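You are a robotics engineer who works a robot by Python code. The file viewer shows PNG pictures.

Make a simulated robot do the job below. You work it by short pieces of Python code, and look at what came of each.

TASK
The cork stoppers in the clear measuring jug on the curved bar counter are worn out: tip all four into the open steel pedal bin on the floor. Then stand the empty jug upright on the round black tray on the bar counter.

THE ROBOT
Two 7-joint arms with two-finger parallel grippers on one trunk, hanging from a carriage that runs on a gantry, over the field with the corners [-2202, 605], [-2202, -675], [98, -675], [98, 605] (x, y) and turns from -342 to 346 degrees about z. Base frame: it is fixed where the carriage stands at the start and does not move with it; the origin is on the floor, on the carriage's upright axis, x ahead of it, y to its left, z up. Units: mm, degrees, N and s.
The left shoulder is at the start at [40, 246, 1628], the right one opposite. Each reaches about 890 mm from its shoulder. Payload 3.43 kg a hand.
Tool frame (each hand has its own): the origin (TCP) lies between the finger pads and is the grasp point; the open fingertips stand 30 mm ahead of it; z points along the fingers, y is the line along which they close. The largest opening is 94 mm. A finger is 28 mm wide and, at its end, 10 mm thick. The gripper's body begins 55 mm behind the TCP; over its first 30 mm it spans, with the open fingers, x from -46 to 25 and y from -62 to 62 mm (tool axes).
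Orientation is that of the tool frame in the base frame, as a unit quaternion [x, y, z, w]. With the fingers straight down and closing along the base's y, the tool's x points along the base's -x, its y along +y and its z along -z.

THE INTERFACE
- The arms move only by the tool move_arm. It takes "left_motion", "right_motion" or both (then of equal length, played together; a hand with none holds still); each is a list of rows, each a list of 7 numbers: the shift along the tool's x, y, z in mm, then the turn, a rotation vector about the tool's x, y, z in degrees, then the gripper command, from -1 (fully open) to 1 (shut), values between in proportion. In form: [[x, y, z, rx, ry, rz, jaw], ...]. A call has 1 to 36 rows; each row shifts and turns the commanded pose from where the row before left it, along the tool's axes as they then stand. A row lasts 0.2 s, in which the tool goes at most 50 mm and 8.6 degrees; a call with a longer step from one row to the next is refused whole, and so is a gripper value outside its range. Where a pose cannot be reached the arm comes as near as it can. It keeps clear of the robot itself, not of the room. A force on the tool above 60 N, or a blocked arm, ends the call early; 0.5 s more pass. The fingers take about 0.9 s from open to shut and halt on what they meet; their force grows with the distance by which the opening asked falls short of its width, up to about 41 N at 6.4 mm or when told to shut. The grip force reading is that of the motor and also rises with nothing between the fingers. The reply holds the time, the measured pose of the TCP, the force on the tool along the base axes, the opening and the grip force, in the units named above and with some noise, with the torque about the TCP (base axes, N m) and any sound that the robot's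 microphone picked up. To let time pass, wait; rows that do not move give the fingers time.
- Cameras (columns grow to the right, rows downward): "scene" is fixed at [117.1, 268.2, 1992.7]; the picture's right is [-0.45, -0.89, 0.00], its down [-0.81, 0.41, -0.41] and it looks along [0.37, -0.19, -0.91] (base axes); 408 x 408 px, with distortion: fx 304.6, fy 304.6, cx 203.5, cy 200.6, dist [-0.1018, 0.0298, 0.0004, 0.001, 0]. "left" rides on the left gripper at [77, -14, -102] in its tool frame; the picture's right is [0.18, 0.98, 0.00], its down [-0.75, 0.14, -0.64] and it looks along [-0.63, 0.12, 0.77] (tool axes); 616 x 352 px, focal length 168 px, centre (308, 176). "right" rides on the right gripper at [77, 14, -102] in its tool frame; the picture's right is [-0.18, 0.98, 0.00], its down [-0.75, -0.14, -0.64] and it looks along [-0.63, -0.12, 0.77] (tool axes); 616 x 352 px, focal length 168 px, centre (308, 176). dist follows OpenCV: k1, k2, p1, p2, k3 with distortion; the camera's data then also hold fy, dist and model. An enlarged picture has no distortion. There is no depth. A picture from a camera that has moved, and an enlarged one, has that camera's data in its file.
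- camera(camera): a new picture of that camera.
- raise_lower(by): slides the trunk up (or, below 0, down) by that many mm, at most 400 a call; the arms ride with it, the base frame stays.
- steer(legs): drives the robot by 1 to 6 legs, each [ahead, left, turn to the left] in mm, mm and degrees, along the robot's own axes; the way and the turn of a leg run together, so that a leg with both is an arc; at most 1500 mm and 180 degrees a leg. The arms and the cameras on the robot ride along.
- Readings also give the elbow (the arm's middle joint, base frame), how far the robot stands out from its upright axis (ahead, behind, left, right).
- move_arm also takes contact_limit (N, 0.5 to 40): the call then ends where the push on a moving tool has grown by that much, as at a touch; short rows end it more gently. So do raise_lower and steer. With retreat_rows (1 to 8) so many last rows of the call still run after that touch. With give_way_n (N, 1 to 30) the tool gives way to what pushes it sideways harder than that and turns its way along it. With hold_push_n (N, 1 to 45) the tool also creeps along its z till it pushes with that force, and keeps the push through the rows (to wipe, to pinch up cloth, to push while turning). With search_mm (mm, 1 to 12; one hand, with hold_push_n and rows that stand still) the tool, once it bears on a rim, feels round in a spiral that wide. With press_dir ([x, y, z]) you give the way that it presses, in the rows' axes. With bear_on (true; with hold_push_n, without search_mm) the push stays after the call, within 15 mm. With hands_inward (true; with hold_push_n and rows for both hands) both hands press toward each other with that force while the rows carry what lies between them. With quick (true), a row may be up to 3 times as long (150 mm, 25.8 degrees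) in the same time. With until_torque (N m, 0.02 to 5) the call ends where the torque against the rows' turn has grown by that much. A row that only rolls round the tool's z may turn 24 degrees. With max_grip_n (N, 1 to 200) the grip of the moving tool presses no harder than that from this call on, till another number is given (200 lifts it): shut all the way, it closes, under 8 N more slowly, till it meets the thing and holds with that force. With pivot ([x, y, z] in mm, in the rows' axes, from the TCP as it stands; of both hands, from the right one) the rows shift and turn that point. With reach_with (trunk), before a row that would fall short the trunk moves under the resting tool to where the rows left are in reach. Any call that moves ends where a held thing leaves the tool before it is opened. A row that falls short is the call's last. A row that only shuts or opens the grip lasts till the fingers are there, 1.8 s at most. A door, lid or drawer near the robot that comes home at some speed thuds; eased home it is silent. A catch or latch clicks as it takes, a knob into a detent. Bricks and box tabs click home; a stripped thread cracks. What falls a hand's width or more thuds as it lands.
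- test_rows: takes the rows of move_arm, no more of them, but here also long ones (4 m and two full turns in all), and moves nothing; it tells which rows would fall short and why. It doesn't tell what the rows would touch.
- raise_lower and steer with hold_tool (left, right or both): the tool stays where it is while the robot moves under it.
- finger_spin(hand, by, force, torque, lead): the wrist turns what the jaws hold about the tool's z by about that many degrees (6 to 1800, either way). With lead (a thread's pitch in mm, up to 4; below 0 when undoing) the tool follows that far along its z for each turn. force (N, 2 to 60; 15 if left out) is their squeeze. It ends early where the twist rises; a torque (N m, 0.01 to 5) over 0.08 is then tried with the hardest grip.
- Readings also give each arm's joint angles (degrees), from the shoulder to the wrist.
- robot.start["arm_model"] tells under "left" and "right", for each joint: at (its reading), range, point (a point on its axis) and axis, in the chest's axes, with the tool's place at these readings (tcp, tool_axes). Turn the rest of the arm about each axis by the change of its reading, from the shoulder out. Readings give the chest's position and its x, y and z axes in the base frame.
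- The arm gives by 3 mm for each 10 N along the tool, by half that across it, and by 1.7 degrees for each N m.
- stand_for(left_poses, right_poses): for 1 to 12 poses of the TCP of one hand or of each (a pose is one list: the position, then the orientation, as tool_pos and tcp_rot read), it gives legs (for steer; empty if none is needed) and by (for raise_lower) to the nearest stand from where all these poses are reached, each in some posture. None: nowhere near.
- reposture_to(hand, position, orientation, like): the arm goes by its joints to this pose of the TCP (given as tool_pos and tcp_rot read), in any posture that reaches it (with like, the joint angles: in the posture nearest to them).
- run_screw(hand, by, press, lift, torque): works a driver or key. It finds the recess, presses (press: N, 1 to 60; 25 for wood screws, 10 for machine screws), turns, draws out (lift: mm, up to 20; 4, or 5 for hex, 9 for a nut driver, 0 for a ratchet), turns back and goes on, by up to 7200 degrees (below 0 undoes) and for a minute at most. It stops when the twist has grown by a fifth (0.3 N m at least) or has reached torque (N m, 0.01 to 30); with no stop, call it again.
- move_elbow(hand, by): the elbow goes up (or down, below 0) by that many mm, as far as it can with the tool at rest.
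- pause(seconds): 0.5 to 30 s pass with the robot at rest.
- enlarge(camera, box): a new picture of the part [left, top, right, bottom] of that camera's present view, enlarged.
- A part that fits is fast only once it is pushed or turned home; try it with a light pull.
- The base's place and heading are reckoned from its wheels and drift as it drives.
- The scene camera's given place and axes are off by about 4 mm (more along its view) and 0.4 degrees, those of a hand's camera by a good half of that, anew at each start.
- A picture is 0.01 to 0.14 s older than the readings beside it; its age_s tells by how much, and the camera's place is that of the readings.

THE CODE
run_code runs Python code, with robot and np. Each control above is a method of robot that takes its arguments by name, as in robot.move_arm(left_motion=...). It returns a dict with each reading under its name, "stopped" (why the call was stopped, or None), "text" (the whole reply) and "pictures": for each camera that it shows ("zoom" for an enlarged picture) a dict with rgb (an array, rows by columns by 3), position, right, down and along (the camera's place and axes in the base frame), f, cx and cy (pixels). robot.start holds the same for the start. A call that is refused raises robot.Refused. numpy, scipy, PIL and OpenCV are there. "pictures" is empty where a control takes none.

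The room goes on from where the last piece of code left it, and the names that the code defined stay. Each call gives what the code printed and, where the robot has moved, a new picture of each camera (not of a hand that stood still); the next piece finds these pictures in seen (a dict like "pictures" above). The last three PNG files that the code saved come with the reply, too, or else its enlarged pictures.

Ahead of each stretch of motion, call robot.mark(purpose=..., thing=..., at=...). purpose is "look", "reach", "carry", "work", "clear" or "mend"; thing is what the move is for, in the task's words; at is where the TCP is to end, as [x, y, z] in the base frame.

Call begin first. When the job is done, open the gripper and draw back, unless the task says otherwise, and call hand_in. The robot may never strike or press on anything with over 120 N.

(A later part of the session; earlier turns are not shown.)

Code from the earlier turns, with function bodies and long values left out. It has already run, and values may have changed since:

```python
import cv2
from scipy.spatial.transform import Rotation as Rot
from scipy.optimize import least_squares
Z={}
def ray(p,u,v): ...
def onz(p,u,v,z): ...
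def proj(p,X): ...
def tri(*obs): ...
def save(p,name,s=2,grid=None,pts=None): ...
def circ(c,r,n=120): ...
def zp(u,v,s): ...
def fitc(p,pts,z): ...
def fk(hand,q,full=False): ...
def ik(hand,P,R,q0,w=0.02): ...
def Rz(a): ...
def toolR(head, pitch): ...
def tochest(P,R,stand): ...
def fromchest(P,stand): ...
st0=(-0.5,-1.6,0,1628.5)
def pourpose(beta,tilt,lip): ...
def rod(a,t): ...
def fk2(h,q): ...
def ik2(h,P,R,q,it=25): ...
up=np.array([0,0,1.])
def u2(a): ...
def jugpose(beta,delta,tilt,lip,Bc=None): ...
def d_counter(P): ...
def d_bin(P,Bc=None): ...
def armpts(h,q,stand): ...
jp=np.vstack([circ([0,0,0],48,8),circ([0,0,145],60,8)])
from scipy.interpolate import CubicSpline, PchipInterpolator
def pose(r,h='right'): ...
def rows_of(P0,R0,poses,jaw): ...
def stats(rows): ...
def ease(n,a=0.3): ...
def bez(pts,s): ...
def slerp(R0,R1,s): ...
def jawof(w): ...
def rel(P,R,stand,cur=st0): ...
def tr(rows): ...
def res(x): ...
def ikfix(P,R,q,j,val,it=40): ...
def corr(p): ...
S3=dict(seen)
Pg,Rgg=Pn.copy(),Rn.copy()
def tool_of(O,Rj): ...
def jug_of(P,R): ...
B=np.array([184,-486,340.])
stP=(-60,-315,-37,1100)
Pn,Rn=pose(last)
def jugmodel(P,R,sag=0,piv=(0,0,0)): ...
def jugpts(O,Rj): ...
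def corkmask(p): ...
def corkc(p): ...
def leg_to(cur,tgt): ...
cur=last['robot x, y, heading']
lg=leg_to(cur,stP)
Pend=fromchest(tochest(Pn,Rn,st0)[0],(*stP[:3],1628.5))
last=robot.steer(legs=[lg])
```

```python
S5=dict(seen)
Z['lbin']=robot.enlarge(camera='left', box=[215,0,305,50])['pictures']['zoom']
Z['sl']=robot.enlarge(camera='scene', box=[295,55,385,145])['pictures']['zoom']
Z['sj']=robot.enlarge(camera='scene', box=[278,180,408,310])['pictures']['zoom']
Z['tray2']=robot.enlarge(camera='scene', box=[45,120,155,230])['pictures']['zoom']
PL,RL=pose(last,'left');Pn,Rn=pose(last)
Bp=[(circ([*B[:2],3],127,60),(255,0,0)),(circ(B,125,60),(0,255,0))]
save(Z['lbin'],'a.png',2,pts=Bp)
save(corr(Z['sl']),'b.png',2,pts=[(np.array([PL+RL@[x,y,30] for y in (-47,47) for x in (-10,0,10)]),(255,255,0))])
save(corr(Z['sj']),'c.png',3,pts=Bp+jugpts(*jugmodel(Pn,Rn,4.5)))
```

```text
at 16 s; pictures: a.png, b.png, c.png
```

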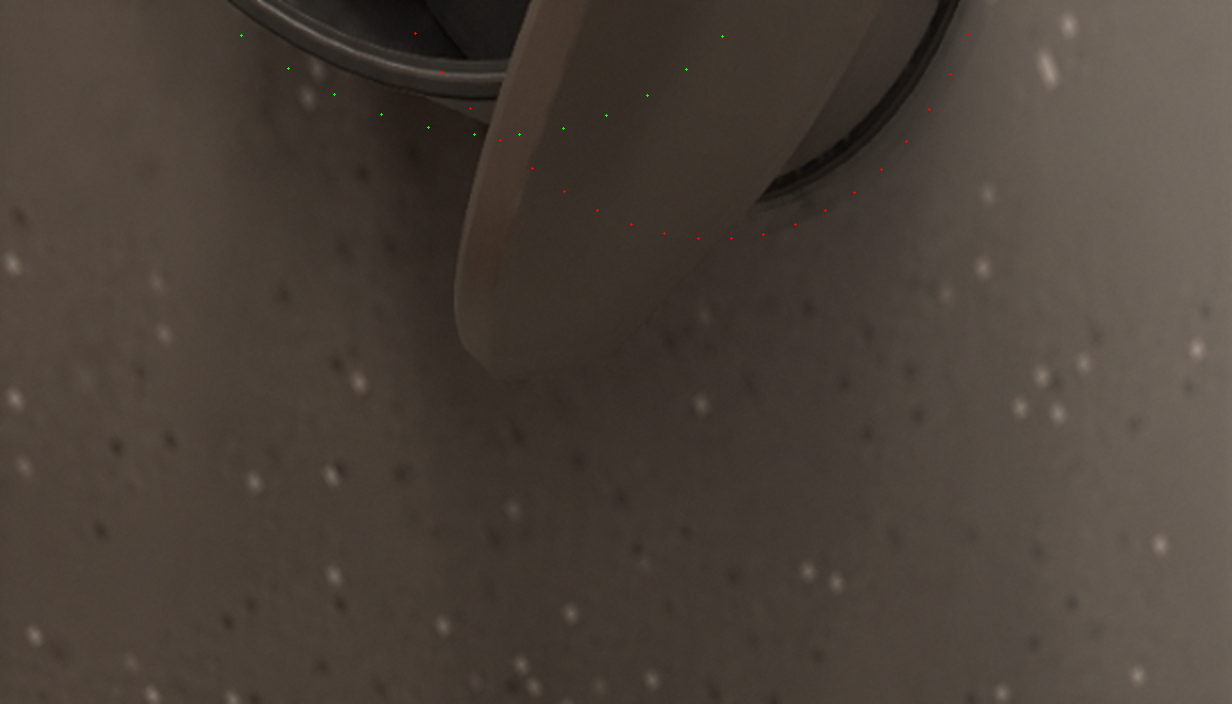

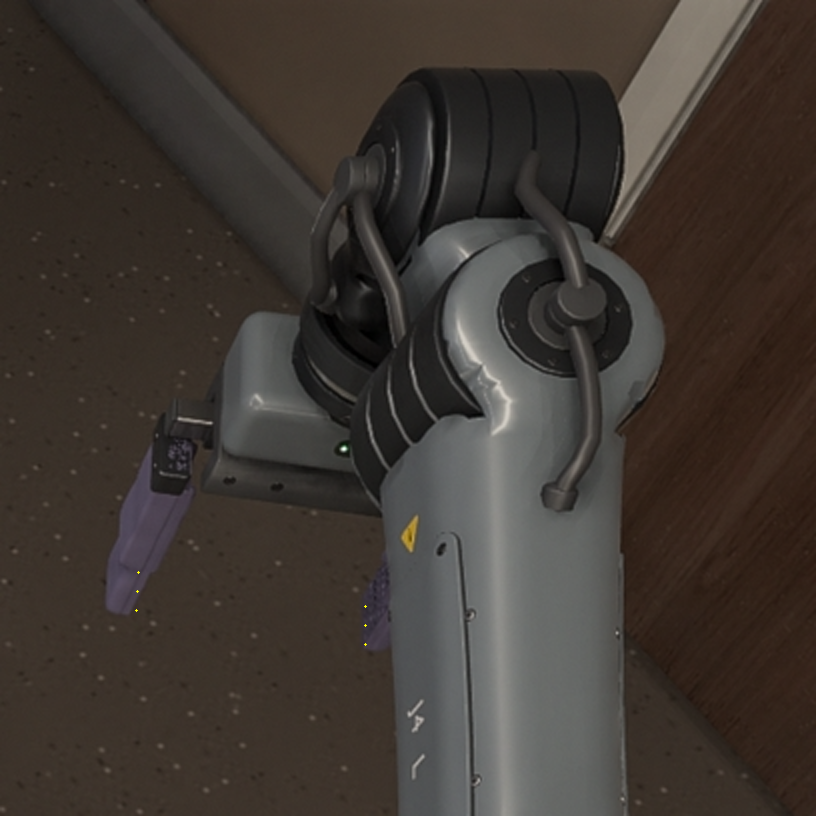

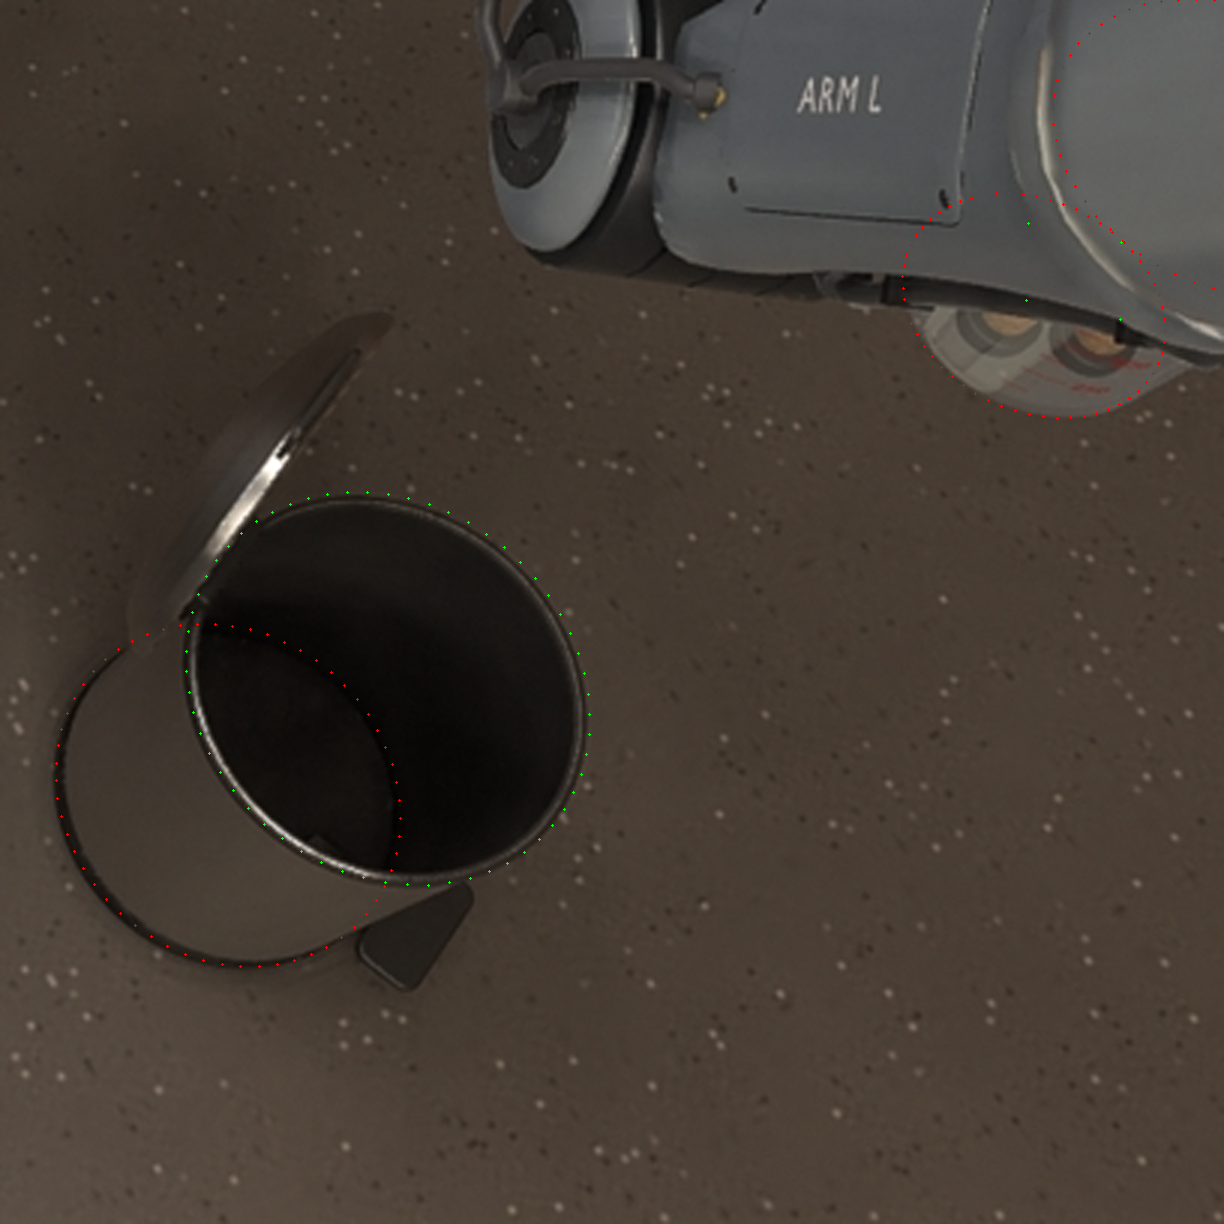

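```python
B=np.array([179,-483,338.])
def lid(phi,a=23,Bc=B,n=90):
    h=Bc+127*u2(a)+[0,0,3];d=-np.cos(np.radians(phi))*u2(a)+np.sin(np.radians(phi))*up
    t=np.linspace(0,2*np.pi,n,endpoint=False)
    return h+127*d+127*(np.outer(np.cos(t),d)+np.outer(np.sin(t),u2(a+90)))
L=[(lid(80),(255,0,0)),(lid(90),(0,255,0)),(lid(100),(0,128,255))]
save(Z['lbin'],'a.png',2,pts=L);save(corr(Z['sj']),'b.png',3,pts=L)
O,Rj=jugmodel(Pn,Rn,4.5);print(O,Rj[:,2]*100,Rj[:,0]*100,'spout',O+Rj@[72,0,145],(O+Rj@[72,0,145]-B)@u2(23))
```

```text
[ 167.9 -510.5  994.1] [ 5.5  6.1 99.7] [67.5 73.4 -8.2] spout [ 224.5 -448.9 1132.8] 55.19183574946967
at 16 s; pictures: a.png, b.png
```

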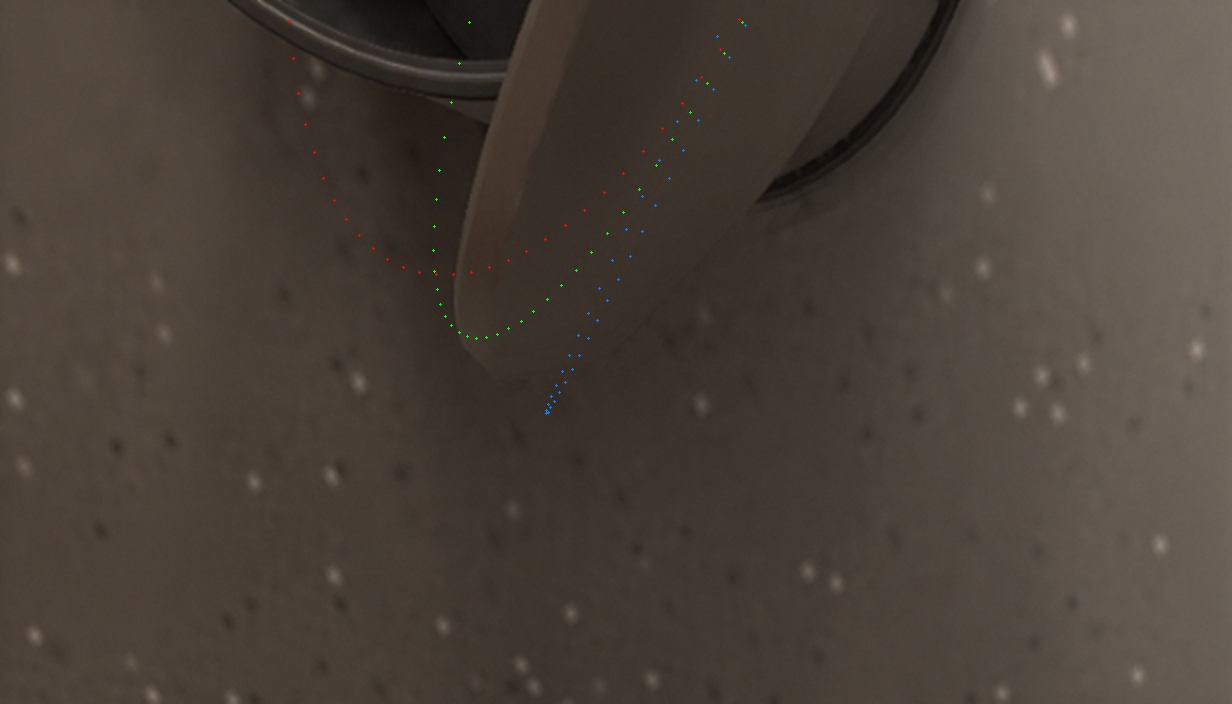

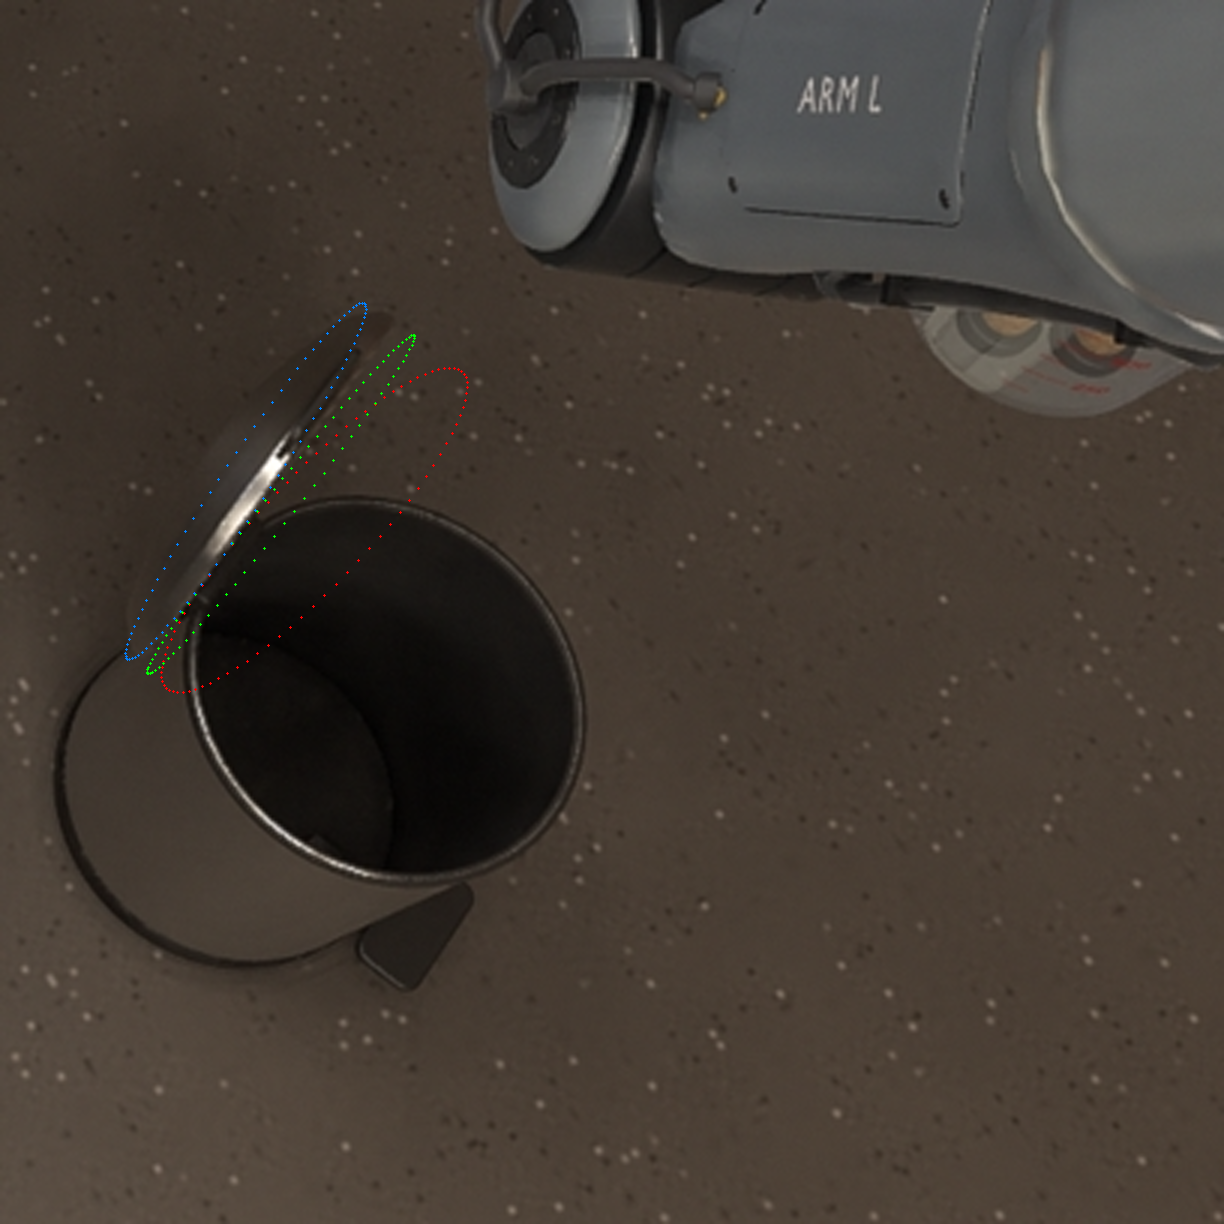

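```python
O,Rj=jugmodel(Pn,Rn,4.5)
TJp=Rj.T@(Pn-O);TJr=Rj.T@Rn;print(TJp)
Bc=B-6*u2(23)
key=np.array([[0,35,615],[22,20,550],[45,0,490],[60,-15,455],[75,-25,425],[90,-33,405],[105,-33,395],[120,-33,390],[140,-28,388]],float)
lipf=PchipInterpolator(key[:,0],key[:,1:])
def pour_at(t): return tool_of(*jugpose(108,60,t,lipf(t),Bc))
tilts=np.r_[3,8,15,22.5,30,37.5,45,52,59,66,72,78,83,88,92,96,100,104,108,112,116,120,124,127,130,132]
def pour_path(Pa,Ra):
    Pq,Rq=pour_at(0);dP=Pa-Pq;out=[]
    for t in tilts:
        P,R=pour_at(t);w=max(0,1-t/55);w=w*w*(3-2*w)
        out.append((P+w*dP,R@slerp(np.eye(3),Rq.T@Ra,w)))
    return out
drop=525;dz=np.array([0,0,drop])
pp=pour_path(Pn-dz,Rn)
rows=rows_of(Pn-dz,Rn,pp+[pour_at(138)],1);print(stats(rows),tr(rows))
for (P,R),t in list(zip(pp,tilts))[::3]:
    O_,Rj_=jug_of(P,R);pts=O_+jp@Rj_.T;d1,d2=d_bin(pts)
    hp=np.array([P+R@v for v in ([77,14,-102],[25,62,-55],[25,-62,-55],[-46,62,-55],[-46,-62,-55],[0,0,-190])]);h1,h2=d_bin(hp)
    print(t,P,'jug-bin',d1.min().round(),'jug-lid',d2.min().round(),'hand-bin',h1.min().round(),'hand-lid',h2.min().round())
print(proj(S5['scene'],np.array([[-300,-655,0],[-300,-655,800],[-62,-312,0],[-62,-312,700]])))
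```

```text
[-97.8  -0.3 101.9]
(27, np.float64(14.3), np.float64(7.2)) every row is in reach
3.0 [ 109.1 -580.1  575.1] jug-bin 116.0 jug-lid 68.0 hand-bin 245.0 hand-lid 228.0
22.5 [ 118.  -600.5  554.5] jug-bin 77.0 jug-lid 67.0 hand-bin 217.0 hand-lid 225.0
45.0 [ 125.4 -612.8  536.6] jug-bin 55.0 jug-lid 66.0 hand-bin 192.0 hand-lid 216.0
66.0 [ 124.8 -609.2  523.4] jug-bin 60.0 jug-lid 66.0 hand-bin 174.0 hand-lid 206.0
83.0 [ 119.8 -593.6  515.1] jug-bin 72.0 jug-lid 65.0 hand-bin 144.0 hand-lid 200.0
96.0 [ 113.  -572.9  512.3] jug-bin 59.0 jug-lid 63.0 hand-bin 127.0 hand-lid 197.0
108.0 [ 105.6 -550.1  509.9] jug-bin 53.0 jug-lid 62.0 hand-bin 113.0 hand-lid 194.0
120.0 [  98.1 -526.9  505.2] jug-bin 49.0 jug-lid 61.0 hand-bin 100.0 hand-lid 191.0
130.0 [  91.5 -506.7  499.2] jug-bin 47.0 jug-lid 60.0 hand-bin 89.0 hand-lid 189.0
[[364.9 325.4]
 [463.3 316.7]
 [299.5 317.6]
 [348.3 307.2]]
at 16 s; pictures: scene
```

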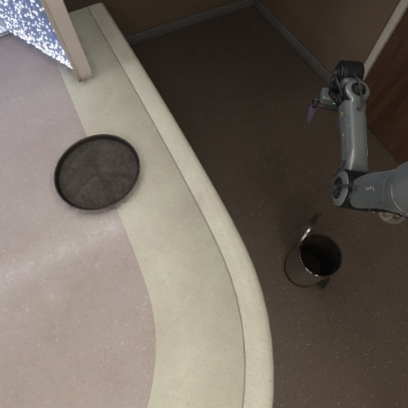

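```python
robot.mark(purpose='carry',thing='clear measuring jug with the cork stoppers',at=[float(x) for x in Pn-dz])
last=robot.raise_lower(by=-400);print(last['stopped'],last['right_tool_pos'],last['right_force'],last['left_force'])
if last['stopped'] is None:
    last=robot.raise_lower(by=-125)
print(last['text'])
```

```text
None [107.7, -577.3, 704.3] [-0.2, 0.6, -1.7] [0.6, -0.7, 0.1]
clock: 23.6
left_tool_pos: [537.8, -413.6, 644.6]
left_tcp_rot: [0.322, 0.947, 0.0, 0.0]
left_force: [0.2, 0.0, 0.2]
left_torque: [0.01, -0.01, -0.03]
left_grip_width: 94.1
left_gripper_force: 0.0
left_joint angles: [18.6, 2.0, 2.2, 82.7, 6.0, -101.4, -8.6]
left_elbow: [237.7, -213.6, 793.8]
right_tool_pos: [108.7, -577.2, 578.9]
right_tcp_rot: [-0.352, 0.792, 0.202, 0.457]
right_force: [0.1, -0.1, -2.1]
right_torque: [-0.08, 0.12, 0.01]
right_grip_width: 25.8
right_gripper_force: 41.1
right_joint angles: [-9.5, 32.1, -19.7, 95.5, -61.4, 0.2, -0.7]
right_elbow: [-298.7, -652.4, 813.0]
trunk travel left (down, up): [-256.0, 525.0]
robot x, y, heading: [-62.4, -312.4, -37.4]
stands out: [583.0, 94.0, 346.0, 497.0]
chest position: [-60.8, -312.7, 1106.8]
chest axes: [[0.7931, -0.6091, 0.0002], [0.6091, 0.7931, 0.0], [-0.0002, 0.0001, 1.0]]
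at 24 s; pictures: scene, right, left
```

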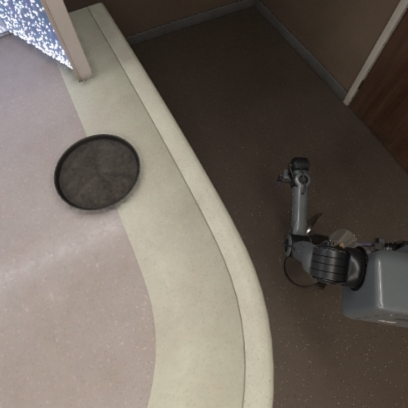

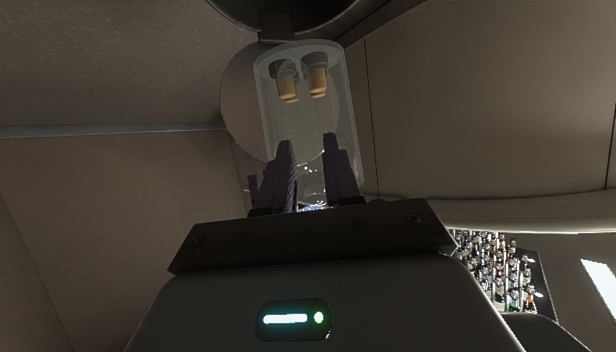

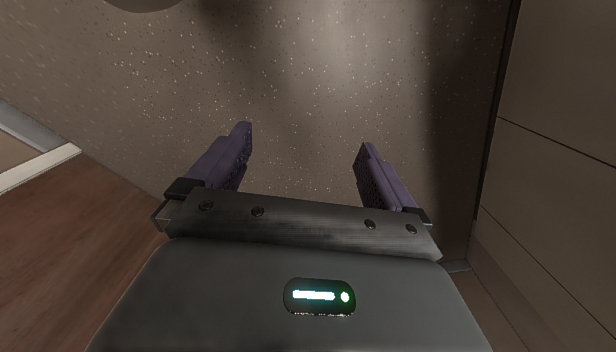

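```python
S6=dict(seen);Pn,Rn=pose(last)
Z['rb']=robot.enlarge(camera='right', box=[160,0,440,175])['pictures']['zoom']
save(Z['rb'],'a.png',2,pts=[(circ(B,124,120),(0,255,0)),(lid(94),(0,128,255))]+jugpts(*jug_of(Pn,Rn)))
```

```text
at 24 s; pictures: a.png
```

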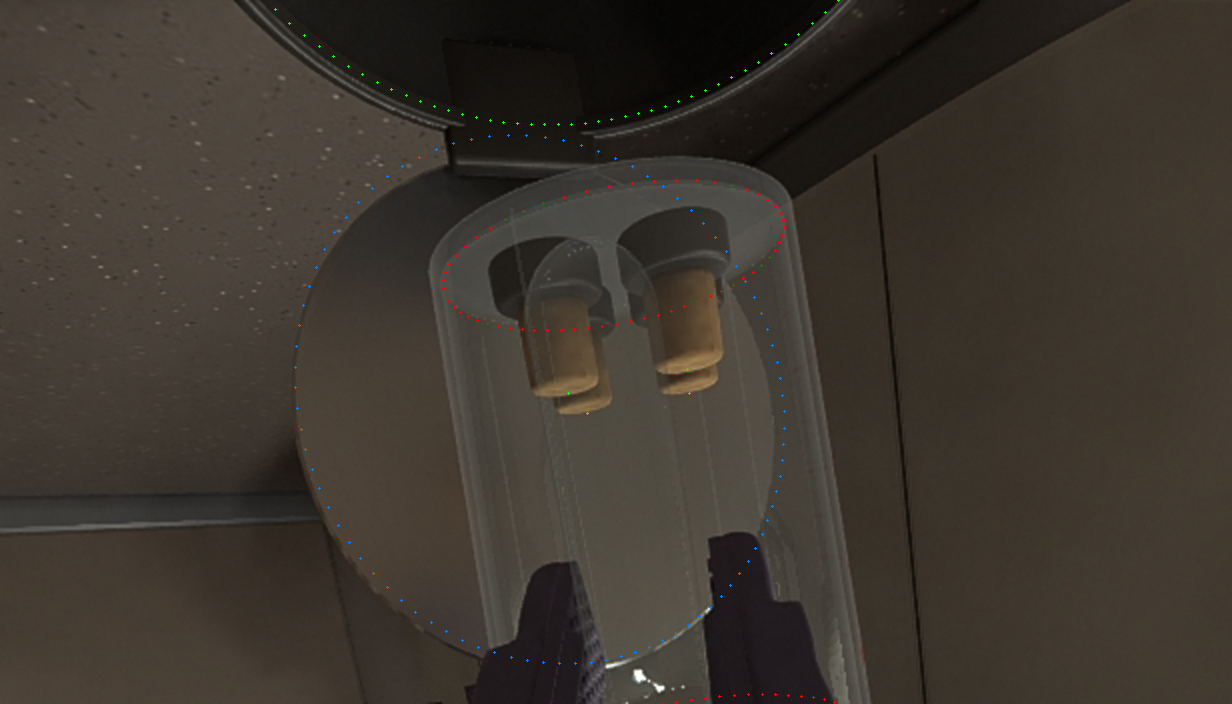

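```python
pp=pour_path(Pn,Rn)
rows=rows_of(Pn,Rn,pp,1)+[[0,0,0,0,0,0,1]]*3
t=tr(rows);print(stats(rows),t)
if 'every row' in t:
    robot.mark(purpose='work',thing='tip the cork stoppers from the jug into the steel pedal bin',at=[float(x) for x in pp[-1][0]])
    last=robot.move_arm(right_motion=rows);print(last['text'])
```

```text
(29, np.float64(11.1), np.float64(7.2)) every row is in reach
clock: 29.5
left_tool_pos: [537.6, -413.2, 643.6]
left_tcp_rot: [0.322, 0.947, 0.0, 0.0]
left_force: [0.6, 0.3, -0.3]
left_mean force: [0.09, -0.18, -0.11]
left_torque: [0.01, -0.01, 0.0]
left_grip_width: 94.1
left_gripper_force: 0.0
left_joint angles: [18.6, 2.0, 2.2, 83.1, 6.0, -101.8, -8.6]
left_elbow: [237.5, -218.2, 789.6]
right_tool_pos: [89.9, -501.4, 498.1]
right_tcp_rot: [0.624, -0.367, 0.68, -0.113]
right_force: [0.0, -0.2, -1.8]
right_mean force: [-0.01, 0.03, -1.43]
right_torque: [-0.05, 0.19, 0.02]
right_grip_width: 25.8
right_gripper_force: 41.0
right_joint angles: [-26.2, 6.6, -43.5, 65.7, 37.6, 44.5, -124.8]
right_elbow: [-294.2, -468.9, 789.3]
right joints allow a turn about the tool's z of: [180.0, -80.0]
trunk travel left (down, up): [-256.0, 525.0]
robot x, y, heading: [-62.4, -312.4, -37.4]
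stands out: [582.0, 171.0, 346.0, 346.0]
chest position: [-60.8, -312.8, 1102.8]
chest axes: [[0.7931, -0.6091, 0.0], [0.6091, 0.7931, -0.0001], [0.0, 0.0001, 1.0]]
heard: thud, thud, thud, thud
at 30 s; pictures: scene, right
```

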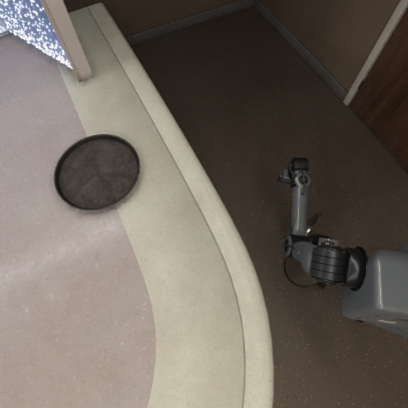

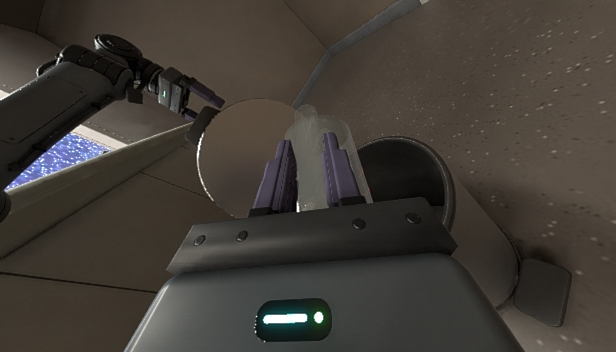

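```python
S7=dict(seen);Pn,Rn=pose(last)
Z['p1']=robot.enlarge(camera='right', box=[220,85,440,220])['pictures']['zoom']
Z['sp1']=robot.enlarge(camera='scene', box=[275,200,365,295])['pictures']['zoom']
save(Z['p1'],'a.png',2)
save(Z['p1'],'b.png',2,pts=[(circ(B,124,120),(0,255,0)),(lid(94),(0,128,255))]+jugpts(*jugmodel(Pn,Rn,-30)))
save(corr(Z['sp1']),'c.png',2)
```

```text
at 30 s; pictures: a.png, b.png, c.png
```

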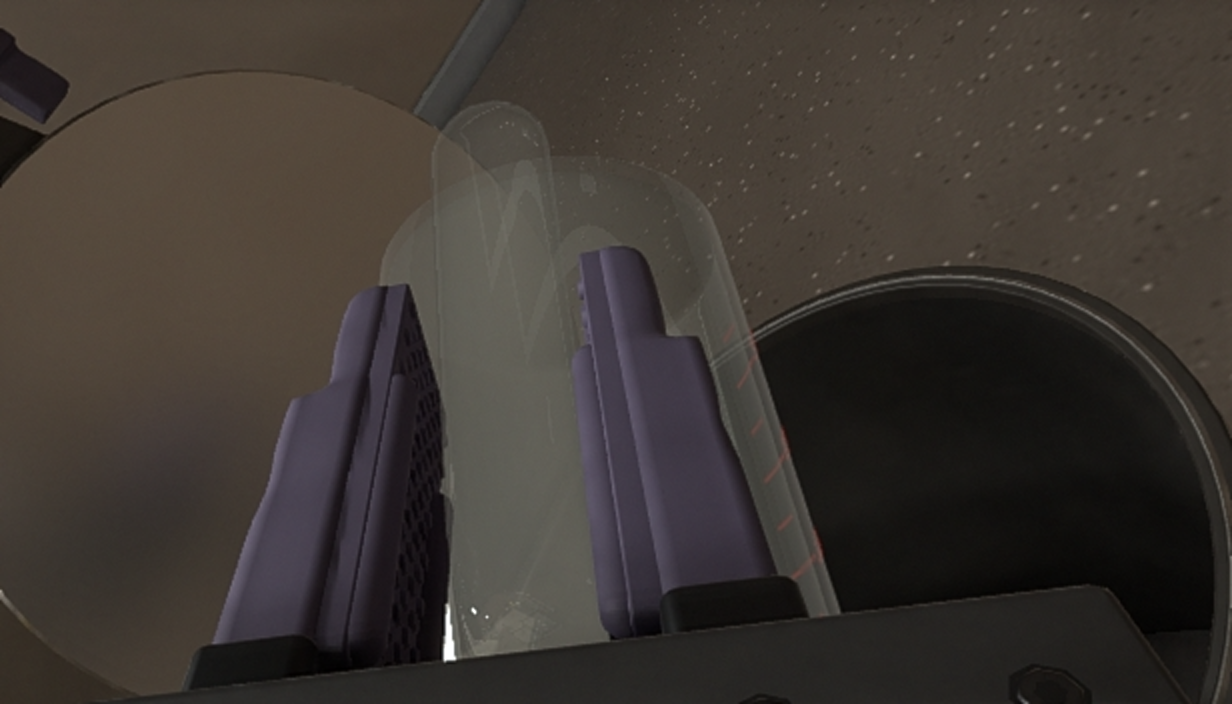

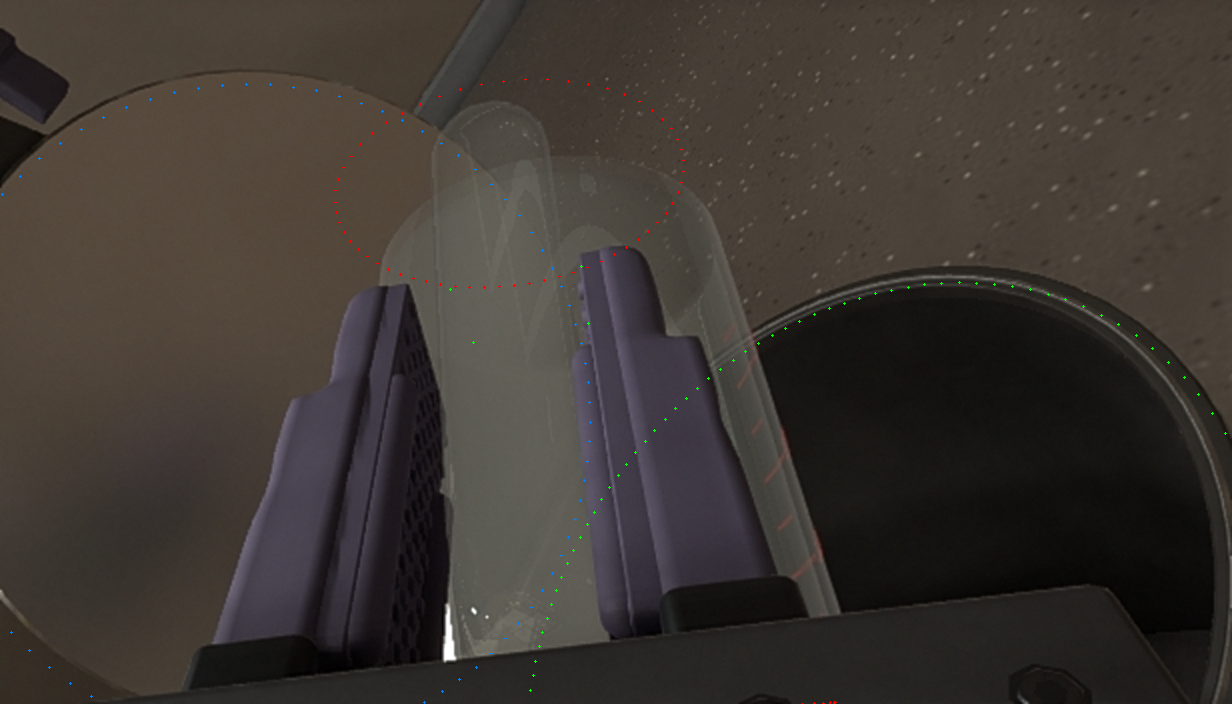

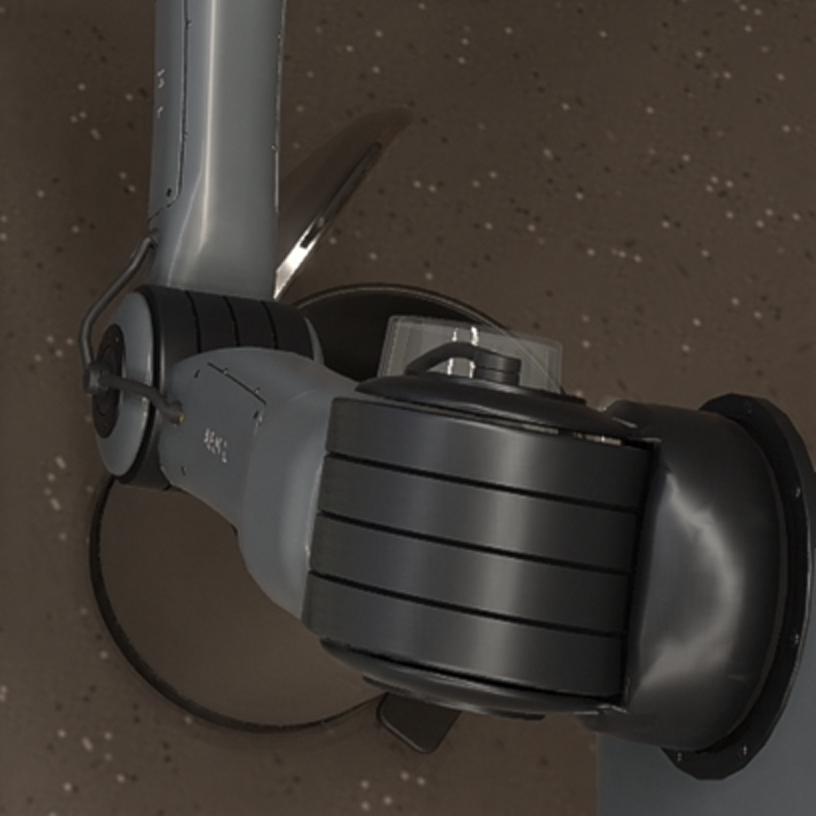

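```python
def ptseg(C,q):
    A=C[:-1];D=C[1:]-A;t=np.clip(((q-A)*D).sum(1)/np.maximum((D*D).sum(1),1e-9),0,1);return np.linalg.norm(A+t[:,None]*D-q,axis=1).min()
def hull_d(p,O,Rj,q):
    X=np.vstack([circ([0,0,0],50.5,90),circ([0,0,145],59.5,90)])@Rj.T+O
    Hh=cv2.convexHull(proj(p,X).astype(np.float32));return cv2.pointPolygonTest(Hh,(float(q[0]),float(q[1])),True)
def base_d(p,O,Rj,q):
    C=proj(p,circ([0,0,0],50.5,120)@Rj.T+O);return ptseg(np.vstack([C,C[:1]]),np.array(q))
sp=corr(Z['sp1'])
hp_=[zp(*q,2) for q in [(381,275),(390,240),(420,207),(480,172),(560,157),(630,162),(680,183),(712,220),(722,248),(760,360),(800,490),(838,612)]]
hb_=[zp(*q,2) for q in [(712,280),(692,310),(667,333)]]
sp_=[zp(*q,2) for q in [(392,318),(430,320),(520,331),(560,341),(381,376),(560,390)]]
def mk(x,P,R):
    O,Rj=jug_of(P,R);M=R@Rot.from_rotvec(np.radians(x[:3])).as_matrix()@R.T
    return P+M@(O-P)+R@x[3:6],M@Rj
def res(x):
    O,Rj=mk(x,Pn,Rn)
    return np.r_[[hull_d(Z['p1'],O,Rj,q) for q in hp_],[base_d(Z['p1'],O,Rj,q) for q in hb_],[0.4*hull_d(sp,O,Rj,q) for q in sp_],x[3]*0.05,x[4]*0.5,x[5]*0.05]
s=least_squares(res,[1,-38,1,1,1,1.],diff_step=1e-2);print(s.x,s.fun)
O,Rj=mk(s.x,Pn,Rn);print(O,Rj[:,2]*100,'grip in jug',Rj.T@(Pn-O))
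jp2=np.vstack([circ([0,0,0],51,24),circ([0,0,145],60,24),[[72,0,145]]])
d1,d2=d_bin(O+jp2@Rj.T);print(d1.min(),d2.min())
hl=np.array([[-94,0,z] for z in range(26,140,5)])
save(Z['p1'],'a.png',2,pts=jugpts(O,Rj)+[(O+hl@Rj.T,(0,0,255))]);save(sp,'b.png',2,pts=jugpts(O,Rj))
```

```text
[ -3.2 -39.9  -2.8  -3.3  -0.3   5.2] [ 0.2 -0.8  0.1 -0.2  0.7  0.  -0.2  0.3  0.1 -0.9 -0.2  0.3  0.1  0.
  0.5 -0.2  0.3 -0.2 -0.1 -0.1  0.7 -0.2 -0.2  0.3]
[ 226.6 -525.5  449. ] [-76.4  58.6 -27.1] grip in jug [-103.     0.4  105.2]
10.355487336892736 40.947699213135095
at 30 s; pictures: a.png, b.png
```

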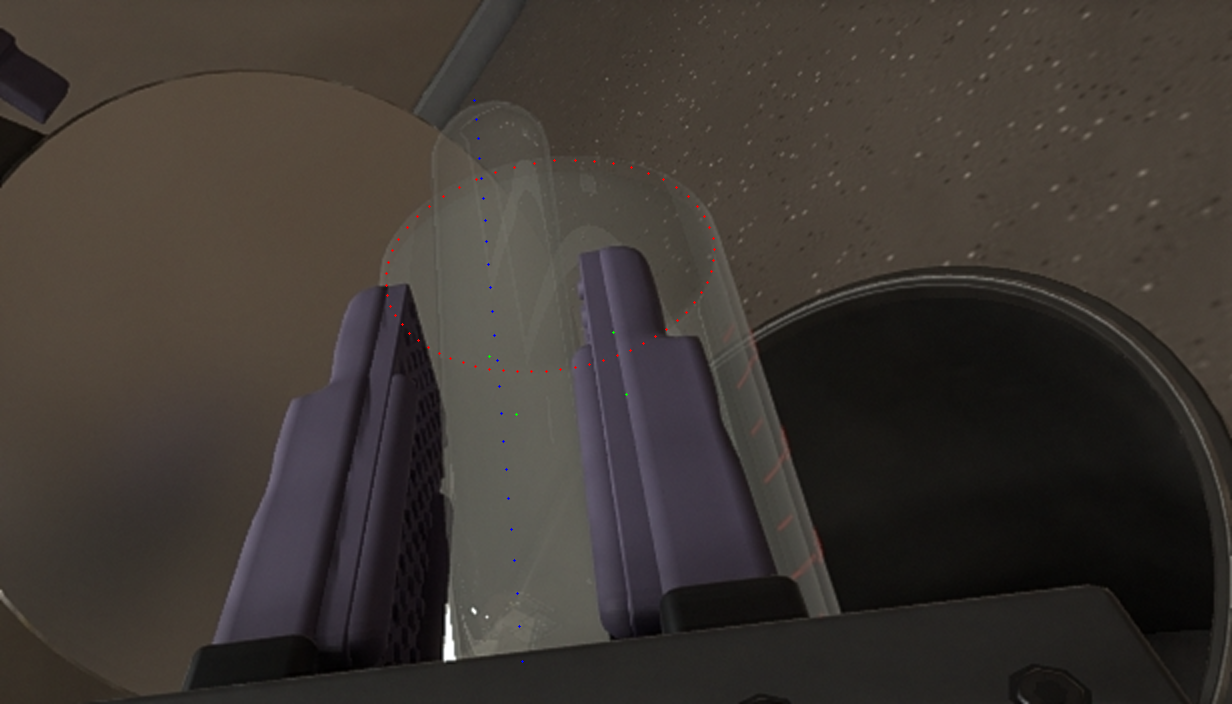

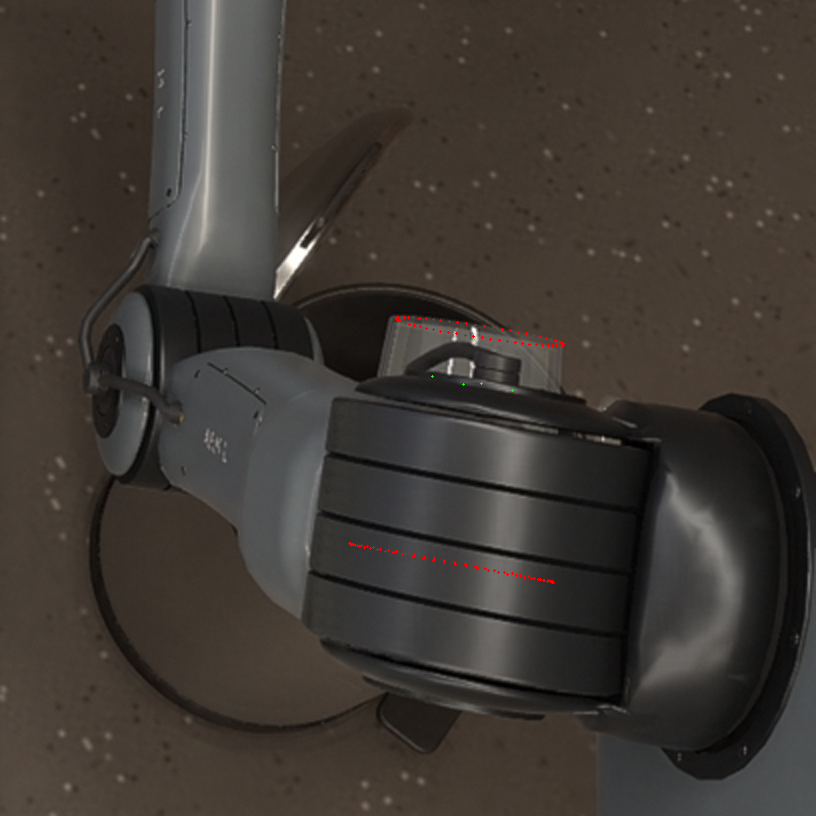

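```python
TJp=Rj.T@(Pn-O);TJr=Rj.T@Rn
print(Rn[:,2]*100,Rn[:,0]*100)
def camof(P,R):
    p=S7['right'];Pn_,Rn_=pose(last)
    return dict(position=P+R@(Rn_.T@(p['position']-Pn_)),right=R@Rn_.T@p['right'],down=R@Rn_.T@p['down'],along=R@Rn_.T@p['along'],f=168.3,cx=308,cy=176)
fl=np.array([[x,y,20] for x in range(-105,106,15) for y in range(-105,106,15) if x*x+y*y<=105**2])+[B[0],B[1],0]
blk=np.array([[120,352],[167,270],[190,222],[255,145],[290,140],[335,130],[360,198],[425,197],[458,250],[520,352]],np.float32)
def visf(P,R):
    c=camof(P,R);uv=proj(c,fl);o=c['position'];t=(338-fl[:,2])/(o[2]-fl[:,2]);X=fl+(o-fl)*t[:,None]
    ok=(np.linalg.norm(X[:,:2]-B[:2],axis=1)<118)&(uv[:,0]>2)&(uv[:,0]<614)&(uv[:,1]>2)&(uv[:,1]<350)&((fl-o)@c['along']>0)
    ok&=np.array([cv2.pointPolygonTest(blk,(float(u),float(v)),False)<0 for u,v in uv]);return ok.mean()
def clear(P,R):
    m1=m2=1e9
    for sg in (0,15,30,42):
        O_,Rj_=jugmodel(P,R,sg);d1,d2=d_bin(O_+jp2@Rj_.T);m1=min(m1,d1.min());m2=min(m2,d2.min())
    O_,Rj_=jugmodel(P,R,0);d1,d2=d_bin(O_+jp2@Rj_.T)
    return round(d1.min()),round(d2.min()),round(m1),round(m2)
for gam,Te in [(50,[75,-560,600]),(70,[110,-560,600]),(90,[140,-560,600])]:
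    Re=Rz(gam)@TJr;print(gam,Re[:,2]*100,np.degrees(Rot.from_matrix(Rn.T@Re).magnitude()))
    for s_ in np.linspace(0,1,7):
        P=bez([Pn,Pn+[-10,-10,100],Te],s_);R=slerp(Rn,Re,s_)
        print('  ',round(s_,2),P,camof(P,R)['position'],clear(P,R),[round(visf(P+[0,0,h],R),2) for h in (0,400,525)])
```

```text
[ 93.2 -35.8  -4.9] [-19.5 -61.2  76.6]
50 [ 29.2  29.8 -90.9] 114.99921678765182
   0.0 [  89.9 -501.4  498.1] [ -24.6 -522.7  552. ] (10, 41, 10, 41) [np.float64(0.02), np.float64(0.56), np.float64(0.73)]
   0.17 [  86.7 -505.8  528.7] [ -22.4 -531.5  591.1] (55, 52, 51, 52) [np.float64(0.33), np.float64(0.89), np.float64(0.92)]
   0.33 [  83.8 -512.4  553.9] [ -19.6 -545.3  622.4] (69, 63, 69, 63) [np.float64(0.56), np.float64(0.9), np.float64(0.92)]
   0.5 [  81.2 -521.   573.6] [ -16.8 -563.   645.1] (81, 74, 77, 74) [np.float64(0.59), np.float64(0.89), np.float64(0.92)]
   0.67 [  78.8 -531.9  587.8] [ -14.6 -583.9  658.9] (100, 84, 76, 80) [np.float64(0.56), np.float64(0.87), np.float64(0.88)]
   0.83 [  76.8 -544.9  596.6] [ -13.4 -606.7  663.8] (124, 91, 73, 80) [np.float64(0.51), np.float64(0.34), np.float64(0.16)]
   1.0 [  75. -560.  600.] [ -13.8 -630.3  660.4] (153, 96, 77, 79) [np.float64(0.42), np.float64(0.0), np.float64(0.0)]
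70 [ 17.3  38.  -90.9] 109.52533814102597
   0.0 [  89.9 -501.4  498.1] [ -24.6 -522.7  552. ] (10, 41, 10, 41) [np.float64(0.02), np.float64(0.56), np.float64(0.73)]
   0.17 [  87.7 -505.8  528.7] [ -17.6 -534.9  596.1] (53, 53, 48, 53) [np.float64(0.35), np.float64(0.91), np.float64(0.92)]
   0.33 [  87.7 -512.4  553.9] [  -6.9 -552.9  630.5] (62, 64, 62, 64) [np.float64(0.63), np.float64(0.92), np.float64(0.94)]
   0.5 [  89.9 -521.   573.6] [   6.3 -575.5  654.3] (74, 73, 71, 73) [np.float64(0.7), np.float64(0.94), np.float64(0.95)]
   0.67 [  94.4 -531.9  587.8] [  20.9 -601.2  667. ] (93, 80, 72, 80) [np.float64(0.7), np.float64(0.92), np.float64(0.96)]
   0.83 [ 101.1 -544.9  596.6] [  36.  -628.7  668.8] (120, 84, 71, 80) [np.float64(0.67), np.float64(0.44), np.float64(0.32)]
   1.0 [ 110. -560.  600.] [  50.6 -656.4  660.4] (153, 85, 77, 73) [np.float64(0.52), np.float64(0.0), np.float64(0.0)]
90 [  3.2  41.6 -90.9] 106.39005986239562
   0.0 [  89.9 -501.4  498.1] [ -24.6 -522.7  552. ] (10, 41, 10, 41) [np.float64(0.02), np.float64(0.56), np.float64(0.73)]
   0.17 [  88.5 -505.8  528.7] [ -12.8 -537.7  600.7] (50, 54, 45, 54) [np.float64(0.36), np.float64(0.91), np.float64(0.92)]
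   0.33 [  91.  -512.4  553.9] [   5.8 -558.5  637.9] (56, 65, 56, 65) [np.float64(0.72), np.float64(0.94), np.float64(0.97)]
   0.5 [  97.4 -521.   573.6] [  29.7 -583.9  662.7] (67, 75, 66, 75) [np.float64(0.8), np.float64(0.96), np.float64(0.97)]
   0.67 [ 107.7 -531.9  587.8] [  57.3 -612.1  674.4] (88, 83, 69, 83) [np.float64(0.83), np.float64(0.97), np.float64(0.99)]
   0.83 [ 121.9 -544.9  596.6] [  87.  -641.7  673.3] (117, 88, 70, 86) [np.float64(0.79), np.float64(0.56), np.float64(0.45)]
   1.0 [ 140. -560.  600.] [ 117.2 -670.9  660.4] (153, 88, 77, 77) [np.float64(0.42), np.float64(0.0), np.float64(0.0)]
at 30 s; pictures: none, as the robot has not moved
```

```python
stN=(*last['chest position'][:2],last['robot x, y, heading'][2],last['chest position'][2])
Re=Rz(60)@TJr;Rm=slerp(Rn,Re,0.66)
Tc=np.array([840,385,928.])
def place_pose(gam,h=0): return tool_of(Tc+[0,0,h],Rz(gam))
for Pm in ([90,-532,600],[100,-545,660],[110,-560,680]):
    Pm=np.array(Pm,float)
    p1=[(bez([Pn,Pn+[-10,-10,90],Pm],s_),slerp(Rn,Rm,s_**1.2)) for s_ in ease(16)]
    lo=[(jugmodel(Pm,Rm,sg)[0]+jp2@jugmodel(Pm,Rm,sg)[1].T)[:,2].min()+525 for sg in (0,20,42)]
    print(Pm,stats(rows_of(Pn,Rn,p1,1)),'vis',visf(Pm+[0,0,525],Rm),'lowest',np.round(lo),[clear(*p) for p in p1[1::4]])
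    for stT,gam in [((90,280,25,1628),45),((90,200,40,1628),45)]:
        Pa,Ra=rel(*place_pose(gam,70),stT,stN);Pb,Rb=rel(*place_pose(gam,0),stT,stN)
        p2=[(Pm+(Pa-Pm)*s_,slerp(Rm,Ra,s_)) for s_ in ease(16)]+[(Pb,Rb)]
        print('   ',stT,tr(rows_of(Pn,Rn,p1+p2,1)))
# bottle rack over the counter
for q5,q6 in [((559,331),(553,318)),((541,233),(540,250))]:
    print(tri((S5['right'],*q5),(S6['right'],*q6)))
Z['rack']=robot.enlarge(camera='scene', box=[318,230,408,345])['pictures']['zoom']
save(S5['right'],'a.png',2);save(S6['right'],'b.png',2);save(S3['right'],'c.png',2)
```

```text
[  90. -532.  600.] (16, np.float64(12.3), np.float64(7.0)) vis 0.9463087248322147 lowest [975. 957. 955.] [(20, 43, 20, 43), (76, 56, 71, 56), (90, 69, 90, 69), (105, 77, 88, 77)]
    (90, 280, 25, 1628) every row is in reach
    (90, 200, 40, 1628) every row is in reach
[ 100. -545.  660.] (16, np.float64(14.5), np.float64(7.0)) vis 0.959731543624161 lowest [1035. 1017. 1015.] [(20, 43, 20, 43), (82, 55, 77, 55), (117, 67, 117, 67), (159, 73, 143, 73)]
    (90, 280, 25, 1628) every row is in reach
    (90, 200, 40, 1628) every row is in reach
[ 110. -560.  680.] (16, np.float64(16.8), np.float64(7.0)) vis 0.9463087248322147 lowest [1055. 1037. 1035.] [(20, 43, 20, 43), (85, 55, 80, 55), (126, 66, 126, 66), (177, 70, 161, 70)]
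    (90, 280, 25, 1628) every row is in reach
    (90, 200, 40, 1628) every row is in reach
(array([  1622.5, -10494.1,  -7283.6]), [71.7, 71.7])
(array([-843.8, 6792.1, 4444.4]), [6.0, 6.0])
at 30 s; pictures: scene, a.png, b.png, c.png
```

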